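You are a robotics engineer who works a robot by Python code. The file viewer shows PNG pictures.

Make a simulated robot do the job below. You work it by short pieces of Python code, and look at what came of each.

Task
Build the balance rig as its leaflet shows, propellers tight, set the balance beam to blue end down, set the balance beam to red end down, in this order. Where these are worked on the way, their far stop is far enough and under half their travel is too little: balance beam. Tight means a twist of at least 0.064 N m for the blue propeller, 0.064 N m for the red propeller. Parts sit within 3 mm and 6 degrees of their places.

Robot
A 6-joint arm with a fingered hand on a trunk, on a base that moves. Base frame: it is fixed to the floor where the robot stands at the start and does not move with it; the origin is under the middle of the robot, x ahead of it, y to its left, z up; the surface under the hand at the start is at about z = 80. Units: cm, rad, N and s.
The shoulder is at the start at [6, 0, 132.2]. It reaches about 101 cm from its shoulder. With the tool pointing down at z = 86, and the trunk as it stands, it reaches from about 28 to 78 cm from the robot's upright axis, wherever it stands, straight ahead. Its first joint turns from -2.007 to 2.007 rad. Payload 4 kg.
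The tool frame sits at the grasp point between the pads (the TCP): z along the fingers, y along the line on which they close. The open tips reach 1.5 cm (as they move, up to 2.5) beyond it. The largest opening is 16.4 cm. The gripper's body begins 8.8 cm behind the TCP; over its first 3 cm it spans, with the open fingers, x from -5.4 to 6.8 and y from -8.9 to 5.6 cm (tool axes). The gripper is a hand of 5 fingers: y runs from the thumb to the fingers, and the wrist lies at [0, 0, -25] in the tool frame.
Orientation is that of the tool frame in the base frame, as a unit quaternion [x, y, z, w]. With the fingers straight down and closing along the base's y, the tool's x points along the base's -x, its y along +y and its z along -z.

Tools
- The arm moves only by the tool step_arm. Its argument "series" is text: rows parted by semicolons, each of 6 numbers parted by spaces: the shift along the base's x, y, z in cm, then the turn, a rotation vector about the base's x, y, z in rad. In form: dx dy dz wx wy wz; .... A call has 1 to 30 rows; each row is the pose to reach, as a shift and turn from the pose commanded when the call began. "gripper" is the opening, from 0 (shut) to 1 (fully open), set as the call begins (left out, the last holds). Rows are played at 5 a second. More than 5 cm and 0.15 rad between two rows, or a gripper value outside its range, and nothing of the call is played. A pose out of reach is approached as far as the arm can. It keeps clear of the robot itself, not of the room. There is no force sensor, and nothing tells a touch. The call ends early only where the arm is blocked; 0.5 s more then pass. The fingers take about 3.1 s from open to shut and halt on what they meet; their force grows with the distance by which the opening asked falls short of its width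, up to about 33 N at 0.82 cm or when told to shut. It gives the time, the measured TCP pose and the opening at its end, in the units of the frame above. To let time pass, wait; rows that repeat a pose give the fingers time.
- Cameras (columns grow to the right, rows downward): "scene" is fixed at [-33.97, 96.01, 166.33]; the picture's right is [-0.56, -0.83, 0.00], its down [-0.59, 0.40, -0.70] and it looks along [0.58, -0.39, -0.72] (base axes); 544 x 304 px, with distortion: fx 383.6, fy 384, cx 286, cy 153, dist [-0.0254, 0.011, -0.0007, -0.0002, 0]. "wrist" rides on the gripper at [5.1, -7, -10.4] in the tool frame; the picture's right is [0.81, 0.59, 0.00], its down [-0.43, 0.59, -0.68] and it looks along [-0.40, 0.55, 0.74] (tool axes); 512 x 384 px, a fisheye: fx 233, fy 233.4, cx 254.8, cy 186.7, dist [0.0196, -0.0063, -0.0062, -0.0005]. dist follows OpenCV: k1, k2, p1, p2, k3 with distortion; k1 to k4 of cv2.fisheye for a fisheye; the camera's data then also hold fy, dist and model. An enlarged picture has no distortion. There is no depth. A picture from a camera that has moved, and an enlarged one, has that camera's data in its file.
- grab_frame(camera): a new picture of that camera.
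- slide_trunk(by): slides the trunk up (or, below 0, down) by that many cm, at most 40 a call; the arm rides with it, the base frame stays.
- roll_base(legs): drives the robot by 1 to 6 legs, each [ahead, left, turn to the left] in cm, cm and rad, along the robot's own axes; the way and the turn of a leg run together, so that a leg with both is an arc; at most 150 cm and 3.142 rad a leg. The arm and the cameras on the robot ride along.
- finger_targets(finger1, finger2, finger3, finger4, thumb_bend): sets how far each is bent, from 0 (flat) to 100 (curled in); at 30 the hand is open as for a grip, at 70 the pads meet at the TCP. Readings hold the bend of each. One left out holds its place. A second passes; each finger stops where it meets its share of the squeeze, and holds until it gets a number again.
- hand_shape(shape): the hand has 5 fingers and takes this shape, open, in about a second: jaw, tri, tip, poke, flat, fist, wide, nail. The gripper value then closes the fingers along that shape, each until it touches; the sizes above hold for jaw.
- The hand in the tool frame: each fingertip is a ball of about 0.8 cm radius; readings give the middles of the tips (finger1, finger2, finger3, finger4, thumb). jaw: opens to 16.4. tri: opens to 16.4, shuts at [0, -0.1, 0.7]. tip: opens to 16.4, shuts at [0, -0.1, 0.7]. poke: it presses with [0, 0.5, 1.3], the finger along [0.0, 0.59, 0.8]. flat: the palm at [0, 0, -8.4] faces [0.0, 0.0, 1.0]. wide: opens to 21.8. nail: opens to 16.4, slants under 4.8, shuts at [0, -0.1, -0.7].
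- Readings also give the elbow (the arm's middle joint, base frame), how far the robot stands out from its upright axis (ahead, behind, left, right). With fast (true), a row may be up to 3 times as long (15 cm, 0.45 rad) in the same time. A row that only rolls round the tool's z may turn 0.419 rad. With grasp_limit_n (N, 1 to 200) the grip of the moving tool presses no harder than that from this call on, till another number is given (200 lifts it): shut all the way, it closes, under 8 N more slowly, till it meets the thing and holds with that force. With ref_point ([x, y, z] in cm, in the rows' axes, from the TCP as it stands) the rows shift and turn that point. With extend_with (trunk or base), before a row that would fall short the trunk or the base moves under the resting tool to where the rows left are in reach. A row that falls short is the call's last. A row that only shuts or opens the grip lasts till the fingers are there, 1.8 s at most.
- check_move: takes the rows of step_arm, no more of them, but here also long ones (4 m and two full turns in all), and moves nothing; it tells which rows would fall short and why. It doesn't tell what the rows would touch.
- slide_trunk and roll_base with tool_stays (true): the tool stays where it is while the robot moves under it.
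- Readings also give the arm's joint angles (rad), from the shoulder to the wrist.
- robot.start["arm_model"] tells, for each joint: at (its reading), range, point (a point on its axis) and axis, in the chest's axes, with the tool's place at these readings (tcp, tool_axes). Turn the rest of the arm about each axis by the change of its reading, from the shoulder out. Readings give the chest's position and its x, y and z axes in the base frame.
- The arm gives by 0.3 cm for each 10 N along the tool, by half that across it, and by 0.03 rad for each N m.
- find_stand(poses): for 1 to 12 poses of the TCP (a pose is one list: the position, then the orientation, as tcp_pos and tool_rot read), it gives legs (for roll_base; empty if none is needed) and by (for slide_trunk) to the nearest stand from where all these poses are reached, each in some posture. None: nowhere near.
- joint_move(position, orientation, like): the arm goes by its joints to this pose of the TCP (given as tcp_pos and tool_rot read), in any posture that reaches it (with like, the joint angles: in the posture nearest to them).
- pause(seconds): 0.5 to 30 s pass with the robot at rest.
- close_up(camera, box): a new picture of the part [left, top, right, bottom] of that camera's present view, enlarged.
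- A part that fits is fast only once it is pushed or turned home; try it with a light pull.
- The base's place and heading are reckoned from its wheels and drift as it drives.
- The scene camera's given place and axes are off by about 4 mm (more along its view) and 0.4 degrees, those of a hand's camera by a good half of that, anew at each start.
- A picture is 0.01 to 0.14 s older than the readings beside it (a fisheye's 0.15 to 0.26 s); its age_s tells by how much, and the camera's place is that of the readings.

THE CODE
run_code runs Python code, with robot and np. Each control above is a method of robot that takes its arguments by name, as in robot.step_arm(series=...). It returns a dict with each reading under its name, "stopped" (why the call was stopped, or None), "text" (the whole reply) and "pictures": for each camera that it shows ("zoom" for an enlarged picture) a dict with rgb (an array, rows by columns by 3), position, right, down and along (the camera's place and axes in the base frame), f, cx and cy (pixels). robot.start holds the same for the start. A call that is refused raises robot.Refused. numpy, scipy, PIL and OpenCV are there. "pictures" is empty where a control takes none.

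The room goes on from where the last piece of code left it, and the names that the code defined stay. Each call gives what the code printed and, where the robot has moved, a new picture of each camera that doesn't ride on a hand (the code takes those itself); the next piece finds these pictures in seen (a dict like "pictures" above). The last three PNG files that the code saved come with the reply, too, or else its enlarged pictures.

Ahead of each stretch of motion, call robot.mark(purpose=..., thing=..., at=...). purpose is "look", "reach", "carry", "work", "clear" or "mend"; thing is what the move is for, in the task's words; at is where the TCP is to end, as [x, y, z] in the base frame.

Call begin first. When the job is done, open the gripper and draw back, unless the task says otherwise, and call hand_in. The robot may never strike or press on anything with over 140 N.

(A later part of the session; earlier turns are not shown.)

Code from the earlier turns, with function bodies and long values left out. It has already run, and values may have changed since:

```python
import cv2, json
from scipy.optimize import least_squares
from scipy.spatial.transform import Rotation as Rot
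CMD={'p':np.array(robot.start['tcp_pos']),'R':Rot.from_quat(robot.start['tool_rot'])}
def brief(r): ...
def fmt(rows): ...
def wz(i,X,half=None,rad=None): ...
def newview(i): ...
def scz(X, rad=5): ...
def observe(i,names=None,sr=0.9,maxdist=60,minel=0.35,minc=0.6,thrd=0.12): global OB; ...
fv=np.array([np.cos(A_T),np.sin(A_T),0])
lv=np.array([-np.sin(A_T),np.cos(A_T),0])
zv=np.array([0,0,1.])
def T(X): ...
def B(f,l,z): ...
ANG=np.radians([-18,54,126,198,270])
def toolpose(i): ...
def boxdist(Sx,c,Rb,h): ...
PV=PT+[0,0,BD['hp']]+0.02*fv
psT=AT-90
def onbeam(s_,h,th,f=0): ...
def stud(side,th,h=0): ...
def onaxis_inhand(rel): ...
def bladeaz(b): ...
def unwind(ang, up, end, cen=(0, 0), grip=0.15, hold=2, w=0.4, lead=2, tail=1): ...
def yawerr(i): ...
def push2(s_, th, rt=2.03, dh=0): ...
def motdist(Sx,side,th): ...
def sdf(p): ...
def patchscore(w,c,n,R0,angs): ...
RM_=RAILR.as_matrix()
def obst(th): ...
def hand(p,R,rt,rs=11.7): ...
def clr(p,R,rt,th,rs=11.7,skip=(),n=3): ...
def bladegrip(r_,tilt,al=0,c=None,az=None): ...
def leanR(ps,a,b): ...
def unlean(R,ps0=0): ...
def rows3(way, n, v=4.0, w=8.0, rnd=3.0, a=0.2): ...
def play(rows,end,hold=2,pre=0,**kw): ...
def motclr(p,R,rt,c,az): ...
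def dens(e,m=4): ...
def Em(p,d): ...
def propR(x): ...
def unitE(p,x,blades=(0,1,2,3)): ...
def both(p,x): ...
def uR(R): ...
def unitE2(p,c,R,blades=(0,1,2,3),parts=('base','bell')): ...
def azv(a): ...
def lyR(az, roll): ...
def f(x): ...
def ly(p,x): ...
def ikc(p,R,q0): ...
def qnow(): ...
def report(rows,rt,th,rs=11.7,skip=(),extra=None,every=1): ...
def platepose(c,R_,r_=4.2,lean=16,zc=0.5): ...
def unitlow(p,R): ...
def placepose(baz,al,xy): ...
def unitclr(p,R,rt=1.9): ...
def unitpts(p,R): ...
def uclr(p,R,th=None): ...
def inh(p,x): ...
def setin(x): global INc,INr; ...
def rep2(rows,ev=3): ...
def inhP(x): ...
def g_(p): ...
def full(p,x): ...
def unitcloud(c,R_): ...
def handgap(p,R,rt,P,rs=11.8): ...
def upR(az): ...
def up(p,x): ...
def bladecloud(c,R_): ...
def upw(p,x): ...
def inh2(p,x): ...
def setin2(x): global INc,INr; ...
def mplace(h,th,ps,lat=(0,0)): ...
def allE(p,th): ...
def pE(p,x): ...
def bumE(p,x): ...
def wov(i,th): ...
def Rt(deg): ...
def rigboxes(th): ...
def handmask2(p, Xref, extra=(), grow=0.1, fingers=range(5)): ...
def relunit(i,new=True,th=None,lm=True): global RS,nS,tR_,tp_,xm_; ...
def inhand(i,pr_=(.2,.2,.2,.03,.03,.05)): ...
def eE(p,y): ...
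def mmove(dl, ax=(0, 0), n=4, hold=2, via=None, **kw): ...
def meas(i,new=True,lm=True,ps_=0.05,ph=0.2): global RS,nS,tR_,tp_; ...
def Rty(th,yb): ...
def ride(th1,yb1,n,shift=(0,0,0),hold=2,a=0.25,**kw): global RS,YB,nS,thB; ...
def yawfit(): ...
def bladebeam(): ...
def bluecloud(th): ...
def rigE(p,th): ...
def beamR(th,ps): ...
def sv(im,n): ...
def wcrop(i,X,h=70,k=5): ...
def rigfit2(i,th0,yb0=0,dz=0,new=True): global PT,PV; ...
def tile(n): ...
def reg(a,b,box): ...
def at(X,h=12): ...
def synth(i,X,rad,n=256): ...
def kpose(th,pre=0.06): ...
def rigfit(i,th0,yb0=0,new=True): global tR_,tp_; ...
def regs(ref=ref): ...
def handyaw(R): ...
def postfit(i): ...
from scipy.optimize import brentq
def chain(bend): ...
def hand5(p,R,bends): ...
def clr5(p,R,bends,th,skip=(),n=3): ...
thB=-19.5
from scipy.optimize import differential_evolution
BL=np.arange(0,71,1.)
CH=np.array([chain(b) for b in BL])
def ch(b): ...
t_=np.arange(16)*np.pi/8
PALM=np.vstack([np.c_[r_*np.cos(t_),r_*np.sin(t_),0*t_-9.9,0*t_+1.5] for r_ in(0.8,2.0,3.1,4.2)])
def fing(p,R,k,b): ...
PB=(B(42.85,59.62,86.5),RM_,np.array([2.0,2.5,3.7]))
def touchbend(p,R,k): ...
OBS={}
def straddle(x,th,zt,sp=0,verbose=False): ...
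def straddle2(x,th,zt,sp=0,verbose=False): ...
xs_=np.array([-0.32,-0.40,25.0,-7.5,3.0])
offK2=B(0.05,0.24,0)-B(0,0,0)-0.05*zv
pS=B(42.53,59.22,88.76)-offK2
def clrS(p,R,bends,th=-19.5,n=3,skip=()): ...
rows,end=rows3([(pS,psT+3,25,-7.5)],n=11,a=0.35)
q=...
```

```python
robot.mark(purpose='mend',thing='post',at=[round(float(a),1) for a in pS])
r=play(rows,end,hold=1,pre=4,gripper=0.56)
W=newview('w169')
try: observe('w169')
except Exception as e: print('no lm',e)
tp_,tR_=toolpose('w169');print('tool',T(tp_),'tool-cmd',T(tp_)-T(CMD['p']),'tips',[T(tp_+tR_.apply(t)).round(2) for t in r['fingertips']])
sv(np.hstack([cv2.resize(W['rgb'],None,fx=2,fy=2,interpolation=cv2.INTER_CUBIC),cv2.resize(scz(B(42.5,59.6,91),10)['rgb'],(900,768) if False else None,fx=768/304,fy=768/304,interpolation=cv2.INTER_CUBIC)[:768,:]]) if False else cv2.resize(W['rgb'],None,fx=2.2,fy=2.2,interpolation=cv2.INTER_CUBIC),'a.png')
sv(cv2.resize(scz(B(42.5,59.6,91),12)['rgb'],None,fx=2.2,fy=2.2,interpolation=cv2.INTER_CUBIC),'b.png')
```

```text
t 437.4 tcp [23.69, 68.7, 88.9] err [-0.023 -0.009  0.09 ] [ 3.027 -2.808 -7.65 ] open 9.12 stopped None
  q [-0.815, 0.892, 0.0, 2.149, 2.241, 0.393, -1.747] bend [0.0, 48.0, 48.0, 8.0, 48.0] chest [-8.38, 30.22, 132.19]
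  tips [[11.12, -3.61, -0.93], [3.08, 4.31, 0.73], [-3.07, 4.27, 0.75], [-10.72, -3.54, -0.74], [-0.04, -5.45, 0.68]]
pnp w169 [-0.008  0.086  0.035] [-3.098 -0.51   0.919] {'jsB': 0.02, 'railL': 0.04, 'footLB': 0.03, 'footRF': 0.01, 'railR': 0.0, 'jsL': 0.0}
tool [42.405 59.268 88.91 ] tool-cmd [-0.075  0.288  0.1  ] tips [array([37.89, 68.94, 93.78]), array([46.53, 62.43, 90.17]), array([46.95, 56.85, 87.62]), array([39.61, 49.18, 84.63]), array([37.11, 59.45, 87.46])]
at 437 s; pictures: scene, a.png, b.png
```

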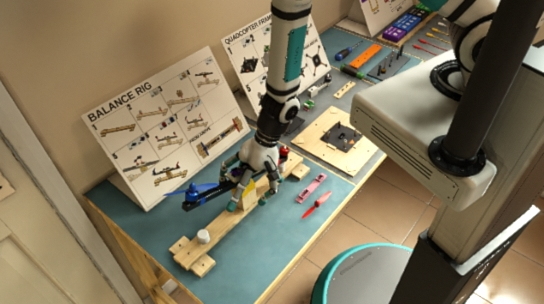

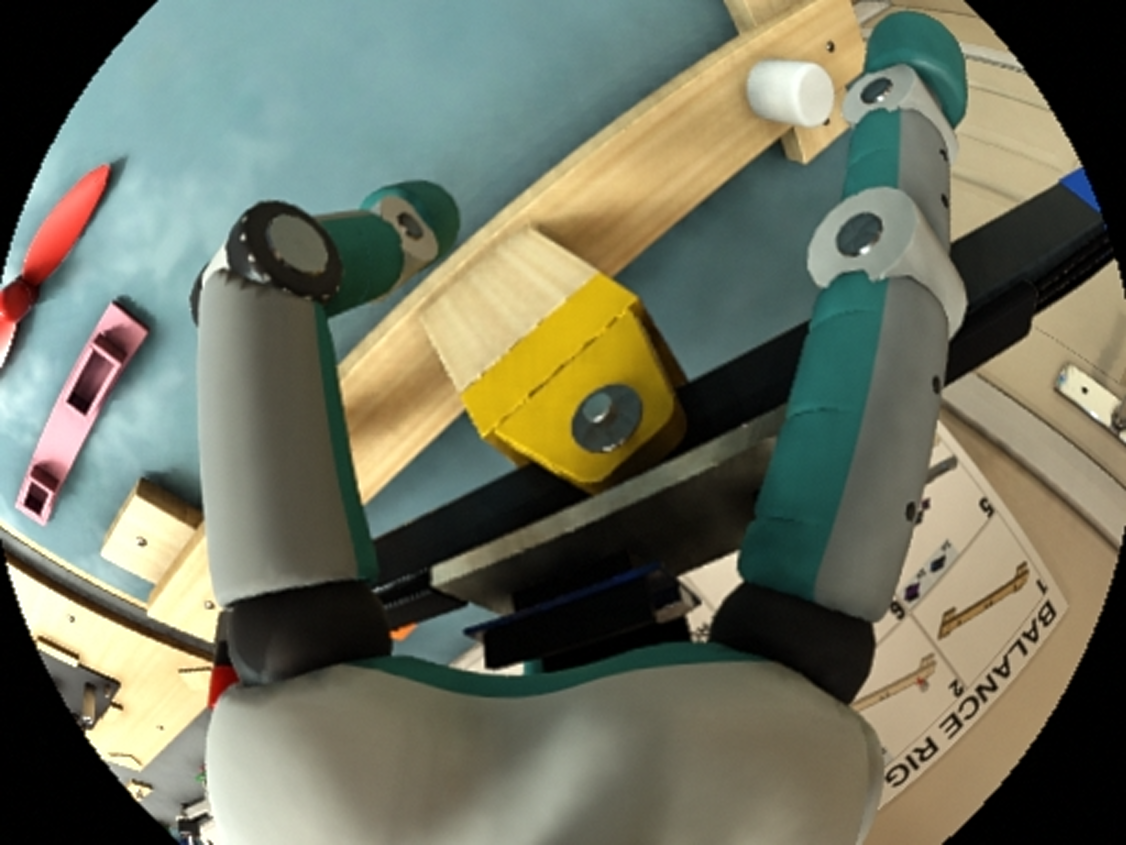

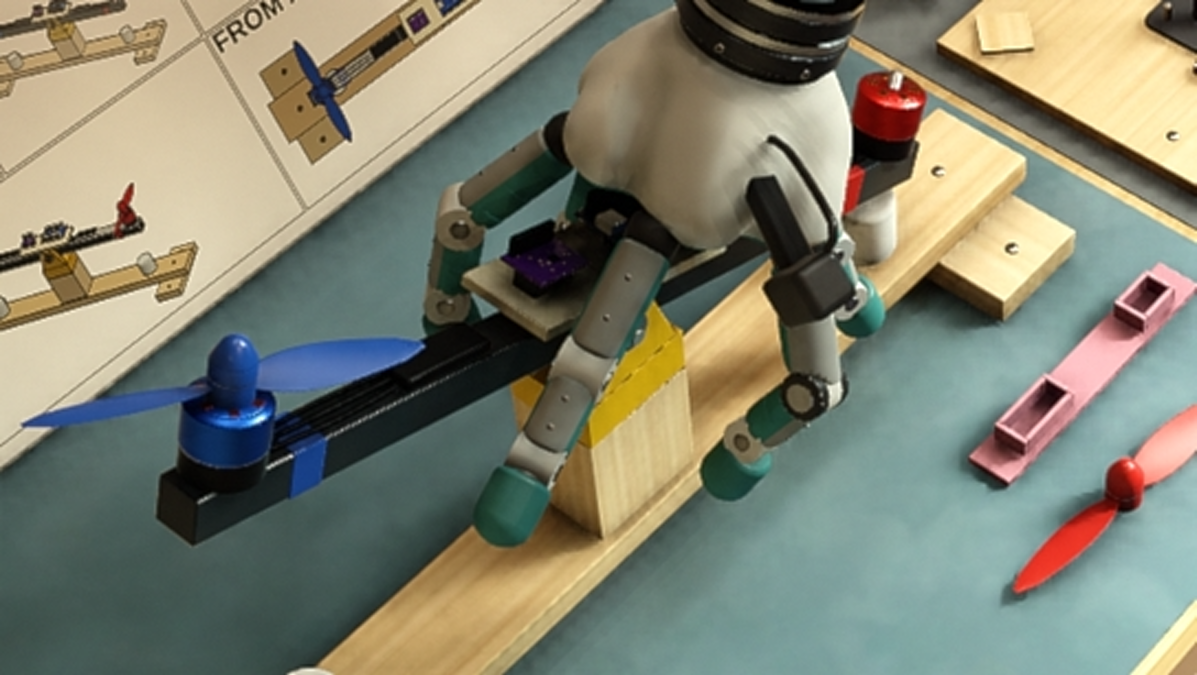

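```python
g_r=robot.grab_frame(camera='wrist');print({k:v for k,v in g_r.items() if k in('bend','fingertips','tcp_pos','tool_rot','time')});print(g_r['text'][:600])
print(clrS(tp_,tR_,[0,48,48,8,48],n=8))
print([round(touchbend(tp_,tR_,k),1) for k in (1,2,4)],[T(fing(tp_,tR_,k,touchbend(tp_,tR_,k))[-1,:3]).round(2) for k in (1,2,4)])
sv(np.hstack([cv2.resize(scz(B(41,51,88),5)['rgb'],None,fx=1.8,fy=1.8,interpolation=cv2.INTER_CUBIC),cv2.resize(scz(B(42.5,59,96),5)['rgb'],None,fx=1.8,fy=1.8,interpolation=cv2.INTER_CUBIC)]),'b.png')
```

```text
{}
taken
[(0.58, 2, 'blu'), (0.75, 1, 'pur'), (0.75, 1, 'blu'), (0.75, 3, 'beam'), (0.81, 'palm', 'blu'), (0.82, 0, 'deck'), (0.84, 1, 'deck'), (0.85, 1, 'br')]
[53.2, 55.6, 61.8] [array([45.7 , 61.87, 89.82]), array([45.7 , 57.57, 87.83]), array([40.  , 59.52, 87.92])]
at 437 s; pictures: b.png
```

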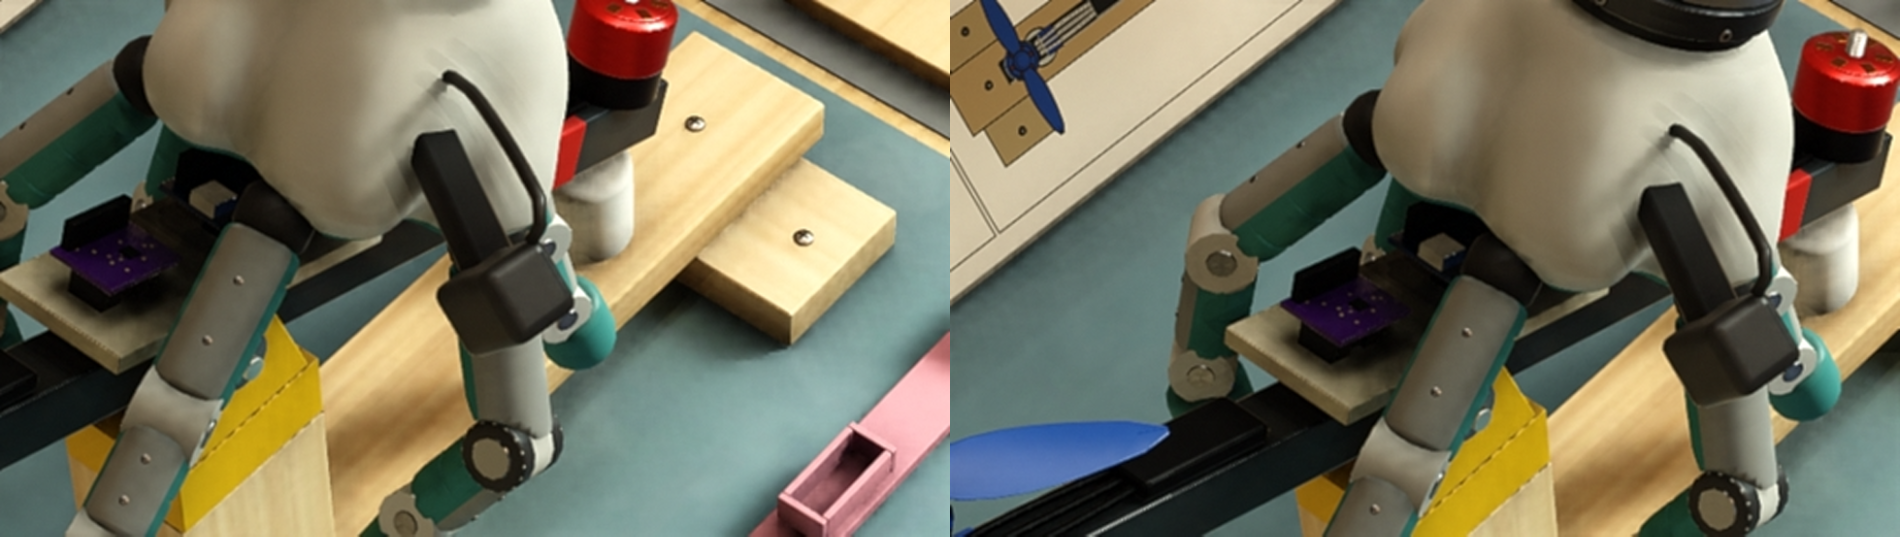

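```python
SPOTS={'blue end':(stud(1,thB,0.6),2.6),'red end':(stud(-1,thB,1.2),2.6),'foot':(B(40.86,61.2,84.2),2.6),'deck':(onbeam(3.8,2.4,thB),2.6)}
def snap(): return {k:scz(X,r_)['rgb'] for k,(X,r_) in SPOTS.items()}
SREF=snap();wref=wz('w169',B(40.86,59.62,84),rad=4)
sv(np.hstack([cv2.resize(v,(400,400)) for v in SREF.values()]+[cv2.resize(wref['rgb'],(400,400))]),'a.png');print([v.shape for v in SREF.values()],wref['rgb'].shape)
pp=scz(SPOTS['blue end'][0],2.6);print(pp['f'],np.linalg.norm(pp['position']-SPOTS['blue end'][0]))
robot.mark(purpose='mend',thing='post',at=[round(float(a),1) for a in CMD['p']])
r=robot.finger_targets(finger1=0,finger2=58,finger3=60,finger4=0,thumb_bend=66);brief(r);print(r['fingertips'],r['text'][:300])
W=newview('w170');observe('w170');tp_,tR_=toolpose('w170');print('tool-cmd',T(tp_)-T(CMD['p']),'tips',[T(tp_+tR_.apply(t)).round(2) for t in r['fingertips']])
S1=snap()
sv(np.vstack([np.hstack([cv2.resize(v,(400,400)) for v in SREF.values()]),np.hstack([cv2.resize(v,(400,400)) for v in S1.values()])]),'a.png')
sv(cv2.resize(W['rgb'],None,fx=2.2,fy=2.2,interpolation=cv2.INTER_CUBIC),'b.png')
```

```text
[(307, 544, 3), (307, 544, 3), (307, 544, 3), (307, 544, 3)] (512, 512, 3)
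2298.3 86.51635958405468
t 438.7 tcp [23.69, 68.74, 88.91] err [-0.023  0.031  0.1  ] [ 4.148 -1.214 -7.28 ] open 10.69 stopped None
  q [-0.815, 0.892, 0.0, 2.149, 2.239, 0.393, -1.745] bend [0.0, 56.0, 57.0, 0.0, 65.0] chest [-8.37, 30.24, 132.19]
[[11.77, -3.87, -1.61], [2.1, 2.92, 0.66], [-1.83, 2.85, 0.73], [-11.54, -3.73, -1.41], [0.01, -2.31, 0.87]] time: 438.7
tcp_pos: [23.69, 68.74, 88.91]
tool_rot: [0.563, 0.794, 0.187, -0.13]
opening: 10.69
shape: fingers
bend: [0.0, 56.0, 57.0, 0.0, 65.0]
fingertips: [[11.77, -3.87, -1.61], [2.1, 2.92, 0.66], [-1.83, 2.85, 0.73], [-11.54, -3.73, -1.41], [0.01, -2.31, 0.87]]
joint angles: [-0.815, 0.892, 0.
pnp w170 [ 0.014  0.096 -0.029] [-2.574 -0.34   0.682] {'jsB': 0.02, 'railL': 0.05, 'footLB': 0.04, 'footRF': 0.01, 'railR': 0.0, 'jsL': 0.01}
tool-cmd [-0.036  0.322  0.043] tips [array([37.53, 69.27, 94.57]), array([45.26, 61.52, 89.57]), array([45.49, 57.98, 87.87]), array([39.43, 48.19, 84.8 ]), array([40.27, 59.65, 87.73])]
at 439 s; pictures: scene, a.png, b.png
```

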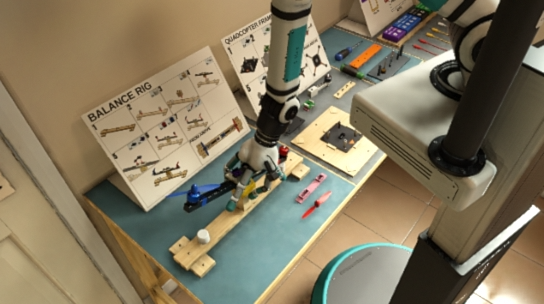

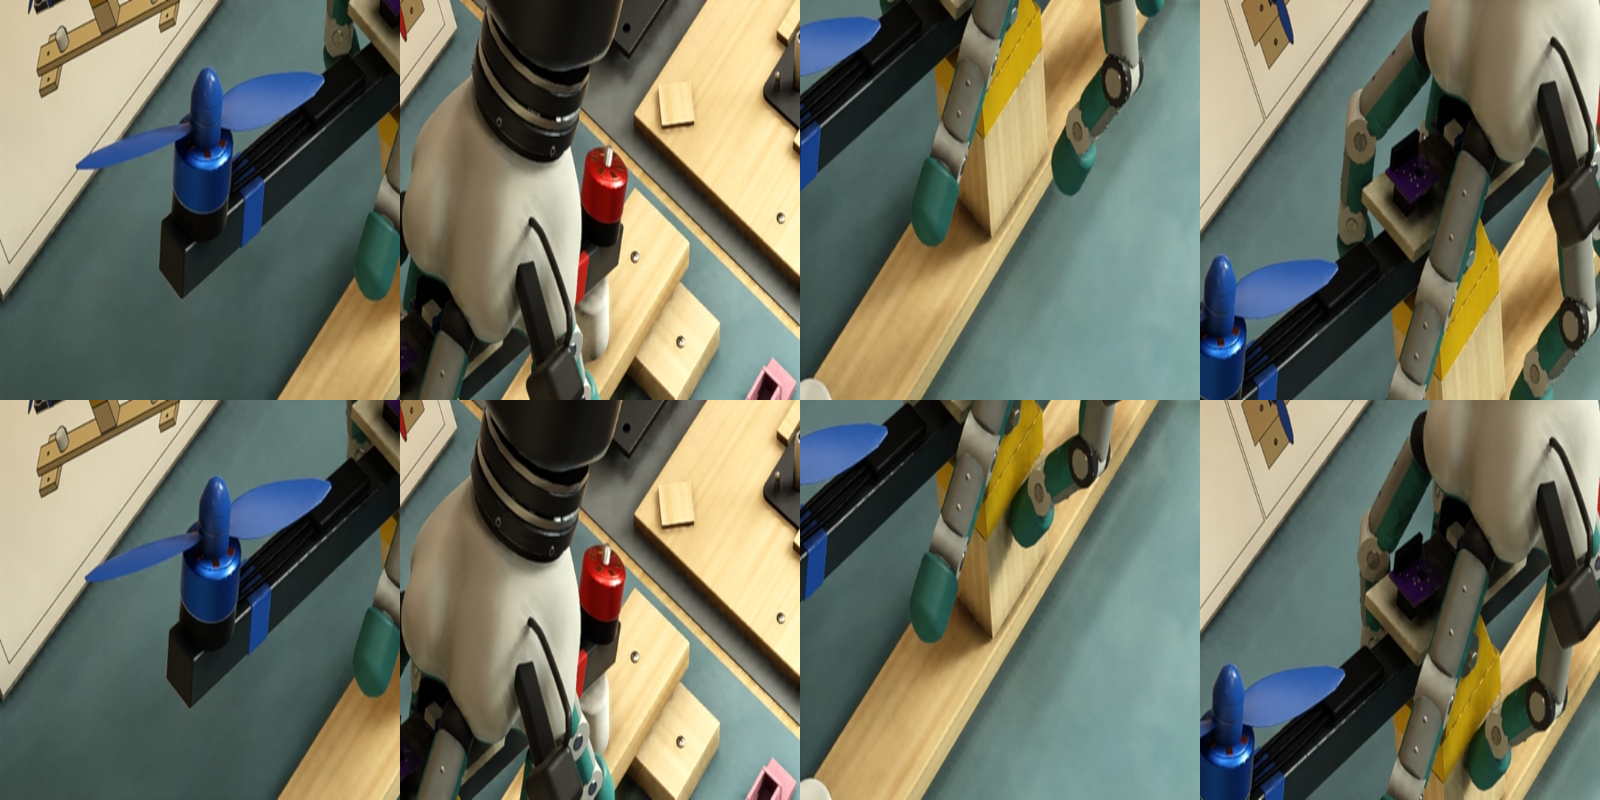

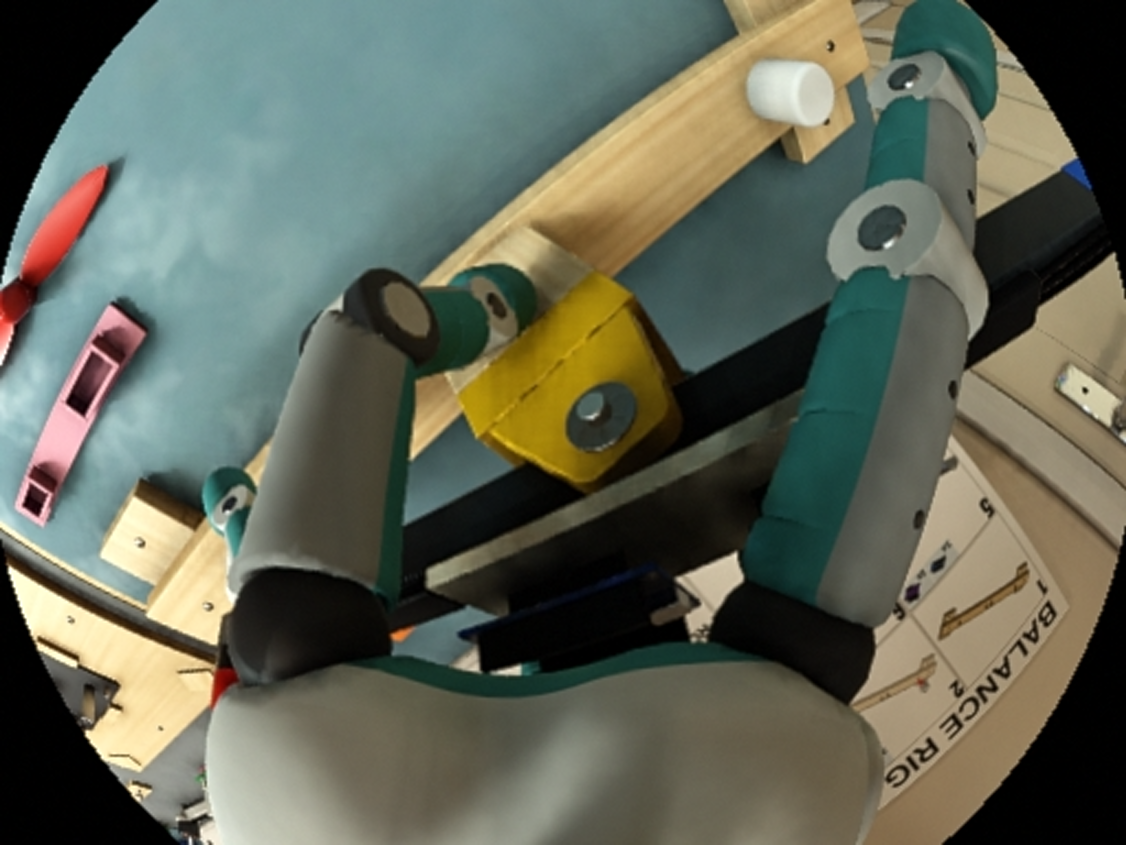

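```python
SP={k:scz(X,r_) for k,(X,r_) in SPOTS.items()}
def pj(p,X): v=np.asarray(X)-p['position'];return np.array([p['cx'],p['cy']])+p['f']*np.array([v@p['right'],v@p['down']])/(v@p['along'])
PATCH=[('blue end',stud(1,-19.5,1.2),(34,30),1),('blue end',onbeam(18.0,0,-19.5),(22,22),1),('red end',stud(-1,-19.5,2.2),(24,26),1),('foot',B(40.86,62.1,83.5),(16,20),0),('deck',onbeam(2.88,3.3,-19.5),(30,20),1)]
def gray(a): return cv2.GaussianBlur(a.astype(np.float32).mean(2),(0,0),0.8)
def regp(A,Bm,c,hw):
    x0,y0=int(c[0]-hw[0]),int(c[1]-hw[1]);Tm=A[y0:y0+2*hw[1],x0:x0+2*hw[0]]
    m=26;xa,ya=max(x0-m,0),max(y0-m,0);sub=Bm[ya:y0+2*hw[1]+m,xa:x0+2*hw[0]+m]
    res=cv2.matchTemplate(sub,Tm,cv2.TM_CCOEFF_NORMED);_,mx,_,loc=cv2.minMaxLoc(res)
    M=np.array([[1,0,loc[0]+xa],[0,1,loc[1]+ya]],np.float32)
    try: cc,M=cv2.findTransformECC(Tm,Bm,M,cv2.MOTION_TRANSLATION,(3,100,1e-6),None,1)
    except Exception: cc=mx
    return M[:,2]-[x0,y0],cc
FOOT=B(42.85,59.62,82.85)
def track(S_=None,show_=True,ref_=None):
    S_=S_ or snap();ref_=ref_ or SREF;ms=[]
    for k,X,hw,onb in PATCH:
        d,cc=regp(gray(ref_[k]),gray(S_[k]),pj(SP[k],X),hw);ms.append((d,cc))
    def f(x):
        o=[]
        for (k,X,hw,onb),(d,cc) in zip(PATCH,ms):
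            Y=PV+Rot.from_rotvec(-fv*np.radians(x[6])).apply(X-PV) if onb else X
            Y=FOOT+Rot.from_rotvec(np.radians(x[3]*fv+x[4]*lv+x[5]*zv)).apply(Y-FOOT)+x[0]*fv+x[1]*lv+x[2]*zv
            o+=list((pj(SP[k],Y)-pj(SP[k],X)-d)/(0.25 if cc>0.93 else 1.0))
        return np.r_[o,x[:2]/0.05,x[2]/0.5,x[3]/0.5,x[4:]/5]
    s_=least_squares(f,np.zeros(7),loss='soft_l1');x=s_.x
    if show_: print('px',[(d.round(1).tolist(),round(cc,2)) for d,cc in ms]);print('df,dl,dz',x[:3].round(3),'tilt f,l',x[3:5].round(2),'yaw',x[5].round(2),'dth',x[6].round(2),'res',np.abs(s_.fun[:10]).max().round(1))
    return x
x=track(S1)
im=[]
for k,X,hw,onb in PATCH:
    c=pj(SP[k],X);a=SREF[k].copy();cv2.rectangle(a,(int(c[0]-hw[0]),int(c[1]-hw[1])),(int(c[0]+hw[0]),int(c[1]+hw[1])),(0,255,0),1);im.append(a[int(c[1])-60:int(c[1])+60,int(c[0])-60:int(c[0])+60])
sv(cv2.resize(np.hstack(im),None,fx=3,fy=3,interpolation=cv2.INTER_CUBIC),'a.png')
```

```text
px [([11.1, 7.0], 1.0), ([10.9, 7.3], 0.99), ([-2.7, -1.5], 1.0), ([1.7, 0.4], 1.0), ([5.3, 2.8], 0.96)]
df,dl,dz [-0.011 -0.     0.027] tilt f,l [ 0.01 -1.03] yaw 0.99 dth -0.08 res 0.2
at 439 s; pictures: a.png
```

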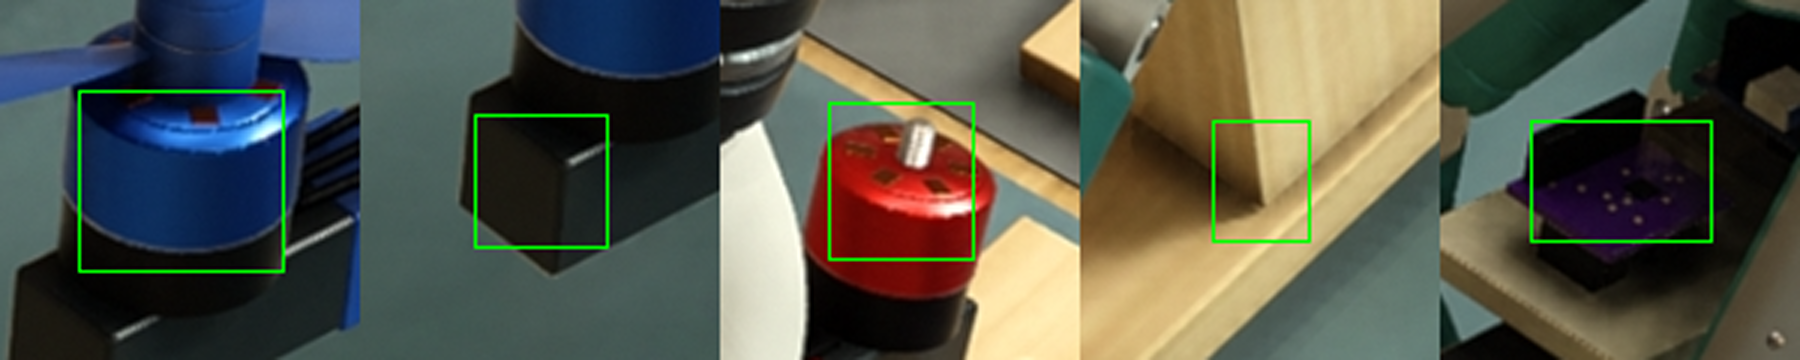

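```python
def cvec(F):  # command offset that gives the force F (base frame)
    z=CMD['R'].apply([0,0,1]);F=np.asarray(F,float);return 0.015*F+0.015*(F@z)*z
def nudge(dp,dw=(0,0,0),about=None,n=4,hold=2,**kw):
    off=tp_-CMD['p'];about=tp_ if about is None else about;t=np.arange(1,n+1)/n;s=t*t*(3-2*t);rows=[]
    for u in s:
        D=Rot.from_rotvec(np.asarray(dw)*u);rows.append(np.r_[about+D.apply(tp_-about)-tp_+np.asarray(dp)*u,np.asarray(dw)*u])
    R_=D*CMD['R'];return play(np.array(rows),(CMD['p']+rows[-1][:3],R_,unlean(R_,CMD['psi'])[0]),hold=hold,**kw)
robot.mark(purpose='mend',thing='post',at=[round(float(a),1) for a in CMD['p']-0.7*zv])
dw=np.radians(1.03*lv-0.5*zv);PRESS=cvec(-26*zv);print(T(PRESS))
r=nudge(PRESS,dw,about=B(40.86,59.62,82.85),n=6,hold=3)
x=track()
W=newview('w171');observe('w171');tp_,tR_=toolpose('w171');print('tool-cmd',T(tp_)-T(CMD['p']),'tips',[T(tp_+tR_.apply(t)).round(2) for t in r['fingertips']]);print(clrS(tp_,tR_,r['bend'],skip=('post','br')))
sv(cv2.resize(W['rgb'],None,fx=2.2,fy=2.2,interpolation=cv2.INTER_CUBIC),'b.png')
```

```text
[ 0.044  0.148 -0.705]
t 440.7 tcp [23.64, 68.78, 88.66] err [-0.177 -0.099  0.584] [ 7.741 -1.312 -3.712] open 9.94 stopped None
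  q [-0.81, 0.906, 0.0, 2.131, 2.183, 0.393, -1.684] bend [0.0, 56.0, 57.0, 0.0, 65.0] chest [-8.67, 29.98, 132.21]
  tips [[11.17, -3.75, -1.15], [2.05, 3.14, 0.6], [-1.76, 2.92, 0.92], [-11.5, -3.74, -1.3], [-0.03, -2.09, 0.71]]
px [([6.6, 5.0], 1.0), ([7.4, 6.0], 0.99), ([-8.2, -4.4], 0.99), ([1.3, -0.2], 1.0), ([0.1, 0.3], 0.78)]
df,dl,dz [0.009 0.022 0.033] tilt f,l [-0.04  0.02] yaw 1.53 dth -0.06 res 0.4
pnp w171 [-0.017  0.073 -0.142] [-5.459 -0.403 -2.148] {'jsB': 0.04, 'railL': 0.04, 'footLB': 0.03, 'footRF': 0.02, 'railR': 0.01, 'jsL': 0.02}
tool-cmd [-0.257  0.201  0.484] tips [array([37.83, 68.93, 93.77]), array([45.43, 61.45, 89.29]), array([45.48, 58.13, 87.38]), array([39.22, 48.32, 84.42]), array([40.39, 59.57, 87.63])]
[(-0.04, 1, 'cheek'), (0.25, 1, 'deck'), (0.29, 1, 'bolt')]
at 441 s; pictures: scene, b.png
```

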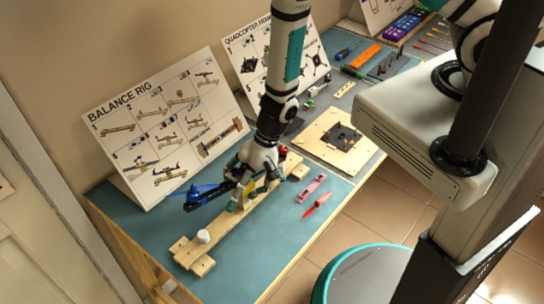

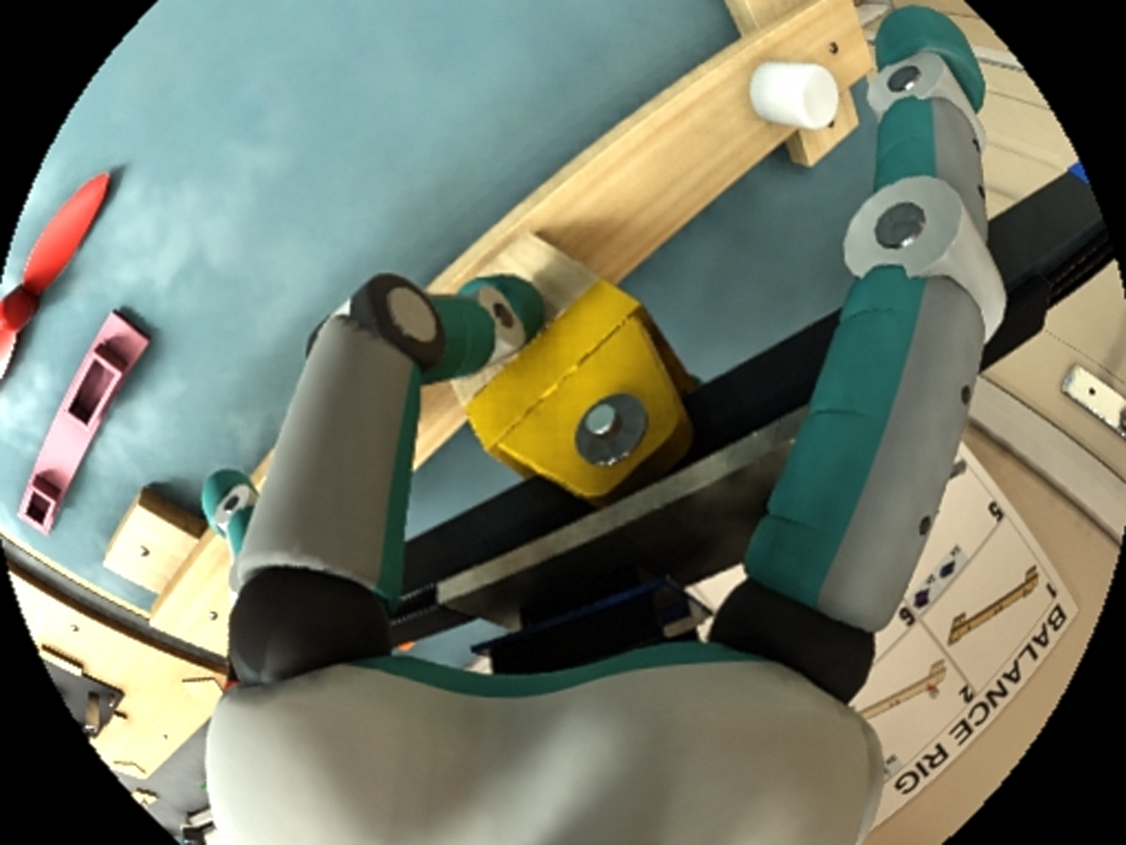

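```python
robot.mark(purpose='mend',thing='post',at=[round(float(a),1) for a in CMD['p']-0.3*zv])
P2=cvec(-12*zv);PRESS=PRESS+P2
r=nudge(P2,np.radians(-1.6*zv),about=FOOT,n=5,hold=3)
x=track()
W=newview('w172');observe('w172');tp_,tR_=toolpose('w172');print('tool-cmd',T(tp_)-T(CMD['p']),'tips',[T(tp_+tR_.apply(t)).round(2) for t in r['fingertips']]);print(clrS(tp_,tR_,r['bend'],skip=('post','br')))
sv(cv2.resize(W['rgb'],None,fx=2.2,fy=2.2,interpolation=cv2.INTER_CUBIC),'b.png')
```

```text
t 442.4 tcp [23.56, 68.79, 88.53] err [-0.243 -0.17   0.78 ] [12.946  0.474  0.051] open 9.94 stopped None
  q [-0.815, 0.909, 0.0, 2.135, 2.227, 0.398, -1.703] bend [0.0, 56.0, 57.0, 0.0, 65.0] chest [-8.72, 30.0, 132.19]
  tips [[11.17, -3.75, -1.15], [2.05, 3.14, 0.6], [-1.81, 2.87, 0.88], [-11.5, -3.74, -1.3], [-0.03, -2.09, 0.71]]
px [([6.4, 5.0], 1.0), ([7.1, 6.0], 0.99), ([-8.0, -4.3], 0.99), ([1.3, -0.2], 1.0), ([-0.1, 0.3], 0.75)]
df,dl,dz [0.01  0.022 0.032] tilt f,l [-0.06  0.02] yaw 1.49 dth -0.07 res 0.4
pnp w172 [-0.042  0.068  0.136] [-2.172 -4.073 -0.85 ] {'jsB': 0.02, 'railL': 0.01, 'footRF': 0.02, 'jsL': 0.02}
tool-cmd [-0.3    0.134  0.743] tips [array([37.99, 69.01, 93.73]), array([45.44, 61.39, 89.25]), array([45.38, 58.02, 87.33]), array([38.97, 48.42, 84.29]), array([40.36, 59.64, 87.56])]
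[(-0.03, 1, 'cheek'), (0.2, 1, 'deck'), (0.2, 1, 'bolt')]
at 442 s; pictures: scene, b.png
```

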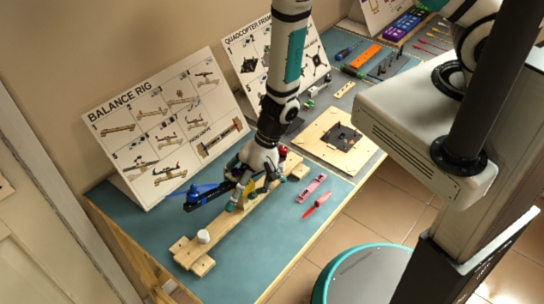

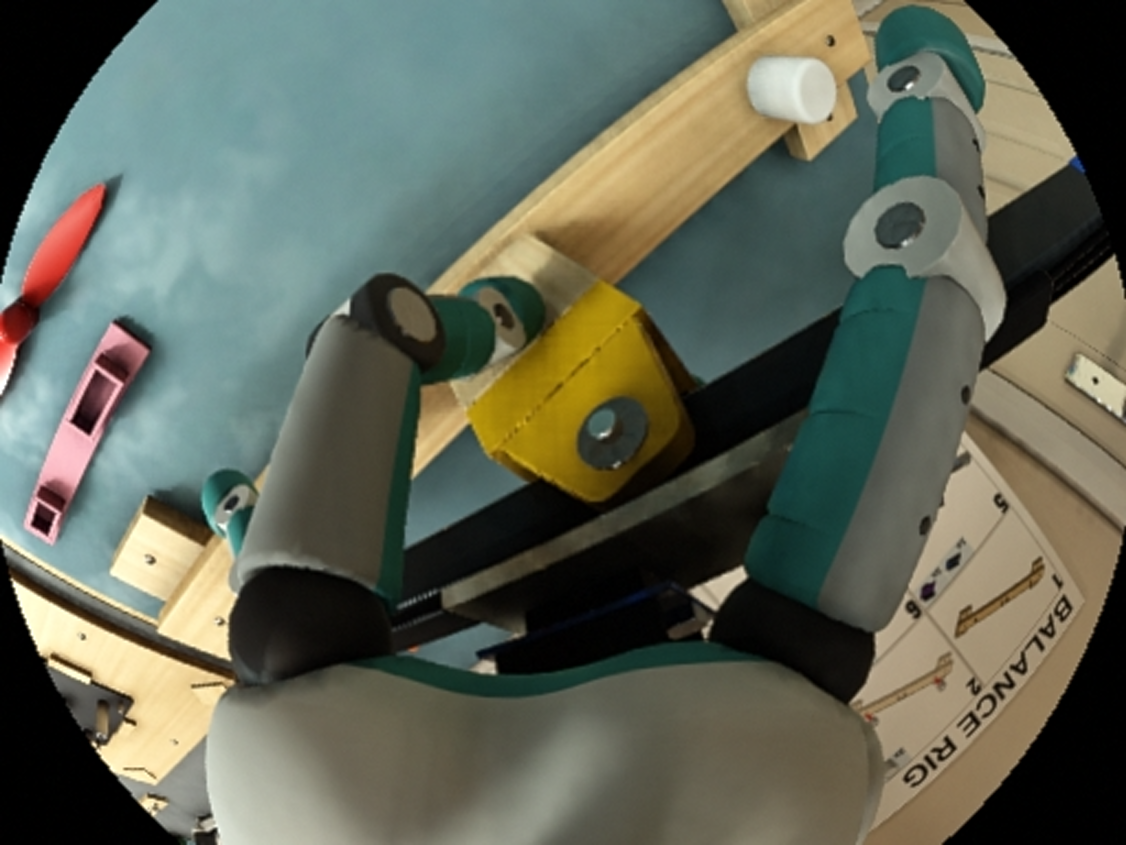

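```python
robot.mark(purpose='mend',thing='post',at=[round(float(a),1) for a in CMD['p']+1.0*zv])
el=np.array([-0.22,-0.17,0.69])
r=nudge(el+cvec(10*zv),np.radians(0.5*zv),about=FOOT,n=6,hold=2)
x=track()
W=newview('w173');observe('w173');tp_,tR_=toolpose('w173');print('tool-cmd',T(tp_)-T(CMD['p']),'tips',[T(tp_+tR_.apply(t)).round(2) for t in r['fingertips']])
sv(cv2.resize(W['rgb'],None,fx=2.2,fy=2.2,interpolation=cv2.INTER_CUBIC),'b.png')
```

```text
t 444.1 tcp [23.43, 68.66, 88.66] err [-0.157 -0.068 -0.052] [ 4.384 -4.634 -4.556] open 9.94 stopped None
  q [-0.817, 0.897, 0.0, 2.145, 2.229, 0.389, -1.705] bend [0.0, 55.0, 56.0, 0.0, 65.0] chest [-8.47, 30.13, 132.17]
  tips [[11.17, -3.75, -1.15], [2.14, 3.15, 0.69], [-1.86, 3.02, 0.94], [-11.5, -3.74, -1.3], [-0.03, -2.09, 0.71]]
px [([7.3, 4.7], 1.0), ([8.0, 5.7], 0.99), ([-7.4, -3.9], 0.99), ([1.6, -0.0], 1.0), ([0.9, 0.3], 0.79)]
df,dl,dz [0.001 0.015 0.017] tilt f,l [ 0.04 -0.01] yaw 1.47 dth -0.02 res 0.4
pnp w173 [-0.104  0.123  0.017] [-3.192 -2.577  1.332] {'jsB': 0.03, 'railL': 0.0, 'footRF': 0.02, 'jsL': 0.02}
tool-cmd [-0.064  0.265 -0.047] tips [array([37.93, 69.02, 93.82]), array([45.41, 61.5 , 89.36]), array([45.5 , 57.97, 87.46]), array([38.96, 48.35, 84.56]), array([40.32, 59.59, 87.73])]
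at 444 s; pictures: scene, b.png
```

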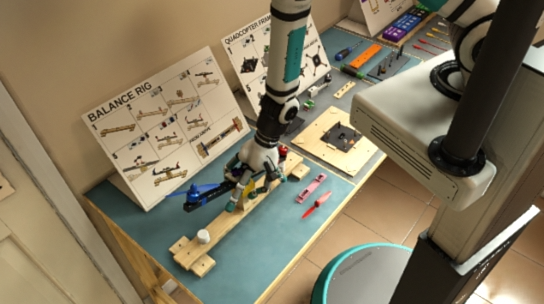

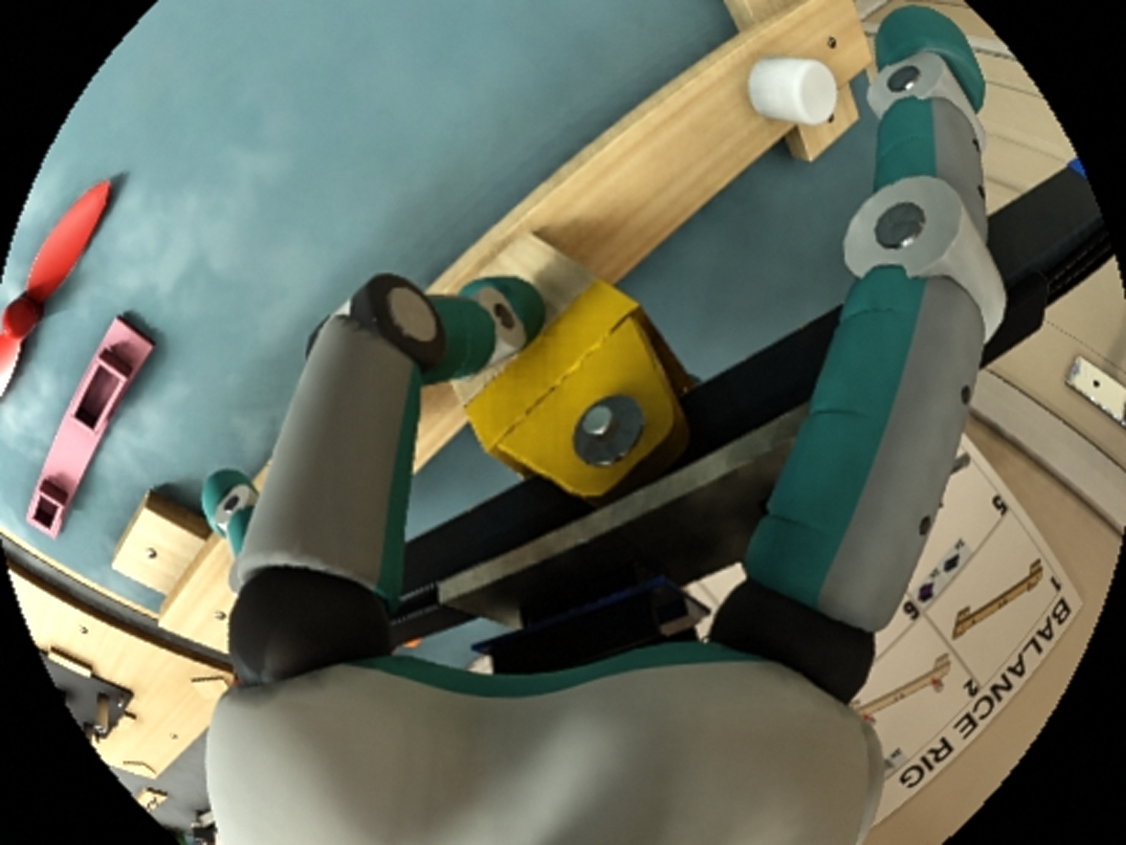

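```python
robot.mark(purpose='mend',thing='post',at=[round(float(a),1) for a in CMD['p']+0.2*zv])
P3=cvec(7*zv)+np.array([-0.06,-0.03,0])
r=nudge(P3,n=2,hold=2)
x=track()
```

```text
t 445.0 tcp [23.44, 68.77, 88.93] err [-0.087  0.113  0.028] [ 4.942  2.028 -1.373] open 9.94 stopped None
  q [-0.815, 0.894, 0.0, 2.147, 2.217, 0.391, -1.696] bend [0.0, 55.0, 56.0, 0.0, 65.0] chest [-8.35, 30.22, 132.15]
  tips [[11.17, -3.75, -1.15], [2.08, 3.22, 0.66], [-1.86, 3.02, 0.94], [-11.5, -3.74, -1.3], [-0.03, -2.09, 0.71]]
px [([7.7, 4.6], 1.0), ([8.2, 5.5], 0.99), ([-7.3, -3.8], 0.99), ([1.6, 0.1], 1.0), ([1.2, 0.3], 0.77)]
df,dl,dz [-0.003  0.019  0.016] tilt f,l [ 0.08 -0.03] yaw 1.48 dth -0.01 res 0.4
at 445 s; pictures: scene, 2724_zoom.png, 2725_zoom.png, 2726_zoom.png
```

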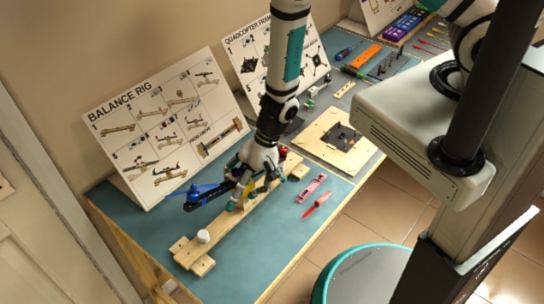

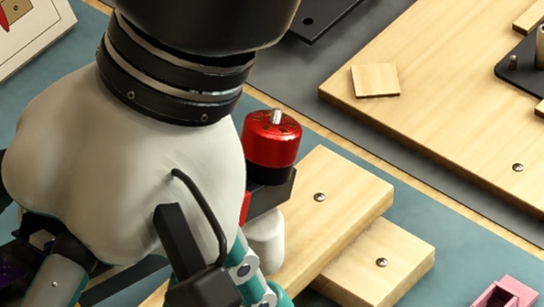

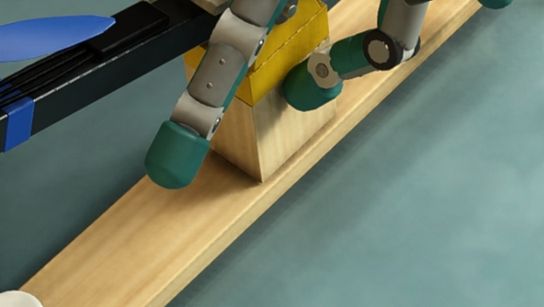

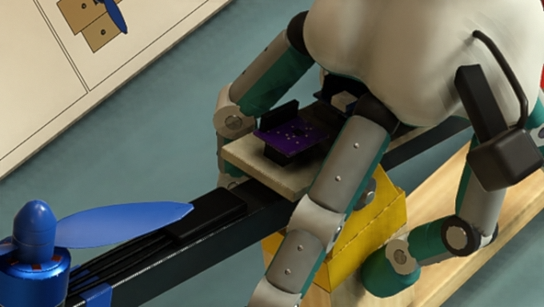

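```python
robot.mark(purpose='mend',thing='post',at=[round(float(a),1) for a in CMD['p']+0.35*zv])
P4=cvec(13*zv)
r=nudge(P4,n=3,hold=2)
x=track()
W=newview('w174');observe('w174');tp_,tR_=toolpose('w174');print('tool',T(tp_),'tool-cmd',T(tp_)-T(CMD['p']),'tips',[T(tp_+tR_.apply(t)).round(2) for t in r['fingertips']])
sv(cv2.resize(W['rgb'],None,fx=2.2,fy=2.2,interpolation=cv2.INTER_CUBIC),'b.png')
```

```text
t 446.1 tcp [23.46, 68.76, 88.96] err [-0.068  0.18  -0.295] [ 3.527  0.81  -3.307] open 9.98 stopped None
  q [-0.815, 0.89, 0.0, 2.149, 2.21, 0.389, -1.689] bend [0.0, 55.0, 56.0, 0.0, 65.0] chest [-8.33, 30.25, 132.15]
  tips [[11.17, -3.75, -1.15], [2.08, 3.22, 0.66], [-1.86, 3.02, 0.94], [-11.5, -3.74, -1.3], [-0.03, -2.09, 0.71]]
px [([7.8, 4.5], 1.0), ([8.4, 5.5], 0.99), ([-7.3, -3.7], 0.99), ([1.6, 0.1], 1.0), ([1.3, 0.3], 0.79)]
df,dl,dz [-0.003  0.018  0.017] tilt f,l [ 0.09 -0.05] yaw 1.48 dth -0.01 res 0.5
pnp w174 [-0.049  0.058 -0.027] [-3.546 -2.332 -0.806] {'jsB': 0.03, 'railL': 0.0, 'footRF': 0.02, 'jsL': 0.01}
tool [42.253 59.307 88.811] tool-cmd [-0.013  0.397 -0.444] tips [array([37.88, 69.01, 93.99]), array([45.43, 61.44, 89.5 ]), array([45.45, 57.98, 87.59]), array([38.92, 48.35, 84.72]), array([40.27, 59.6 , 87.89])]
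at 446 s; pictures: scene, b.png
```

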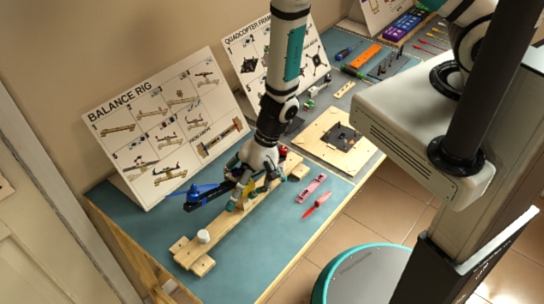

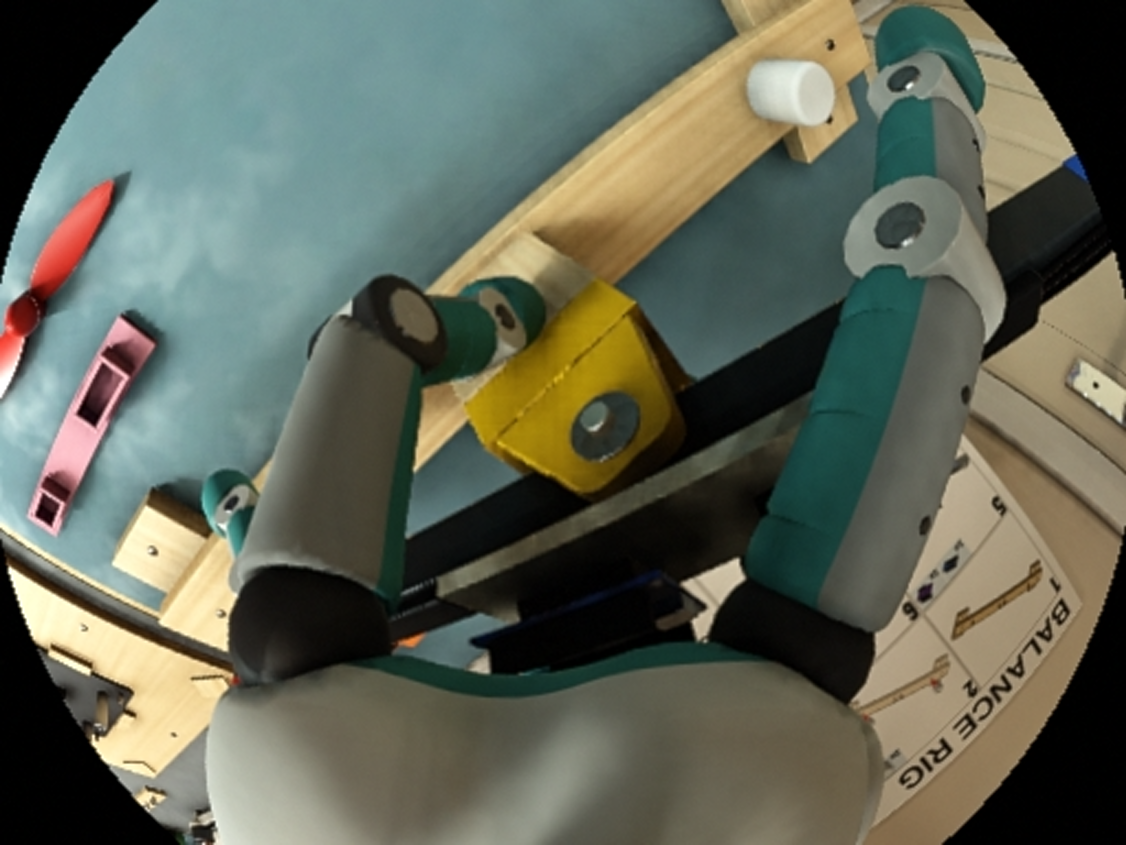

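```python
xb=rigfit('w174',-19.5,1.0,new=False)
xp=postfit('w174')
```

```text
base [ 0.036 -0.014 -0.027] pivot [ 0.033 -0.064 -0.027] tilt about f,l [ 0.698 -0.044] yaw 1.1667684814545412 th -19.220759562636616
tool in beam [-0.637 -1.484 -3.393] tool-cmd [-0.013  0.397 -0.444]
post [-0.019 -0.045  0.035] [-0.365  0.279  0.474]
at 446 s; pictures: r21.png, b.png
```

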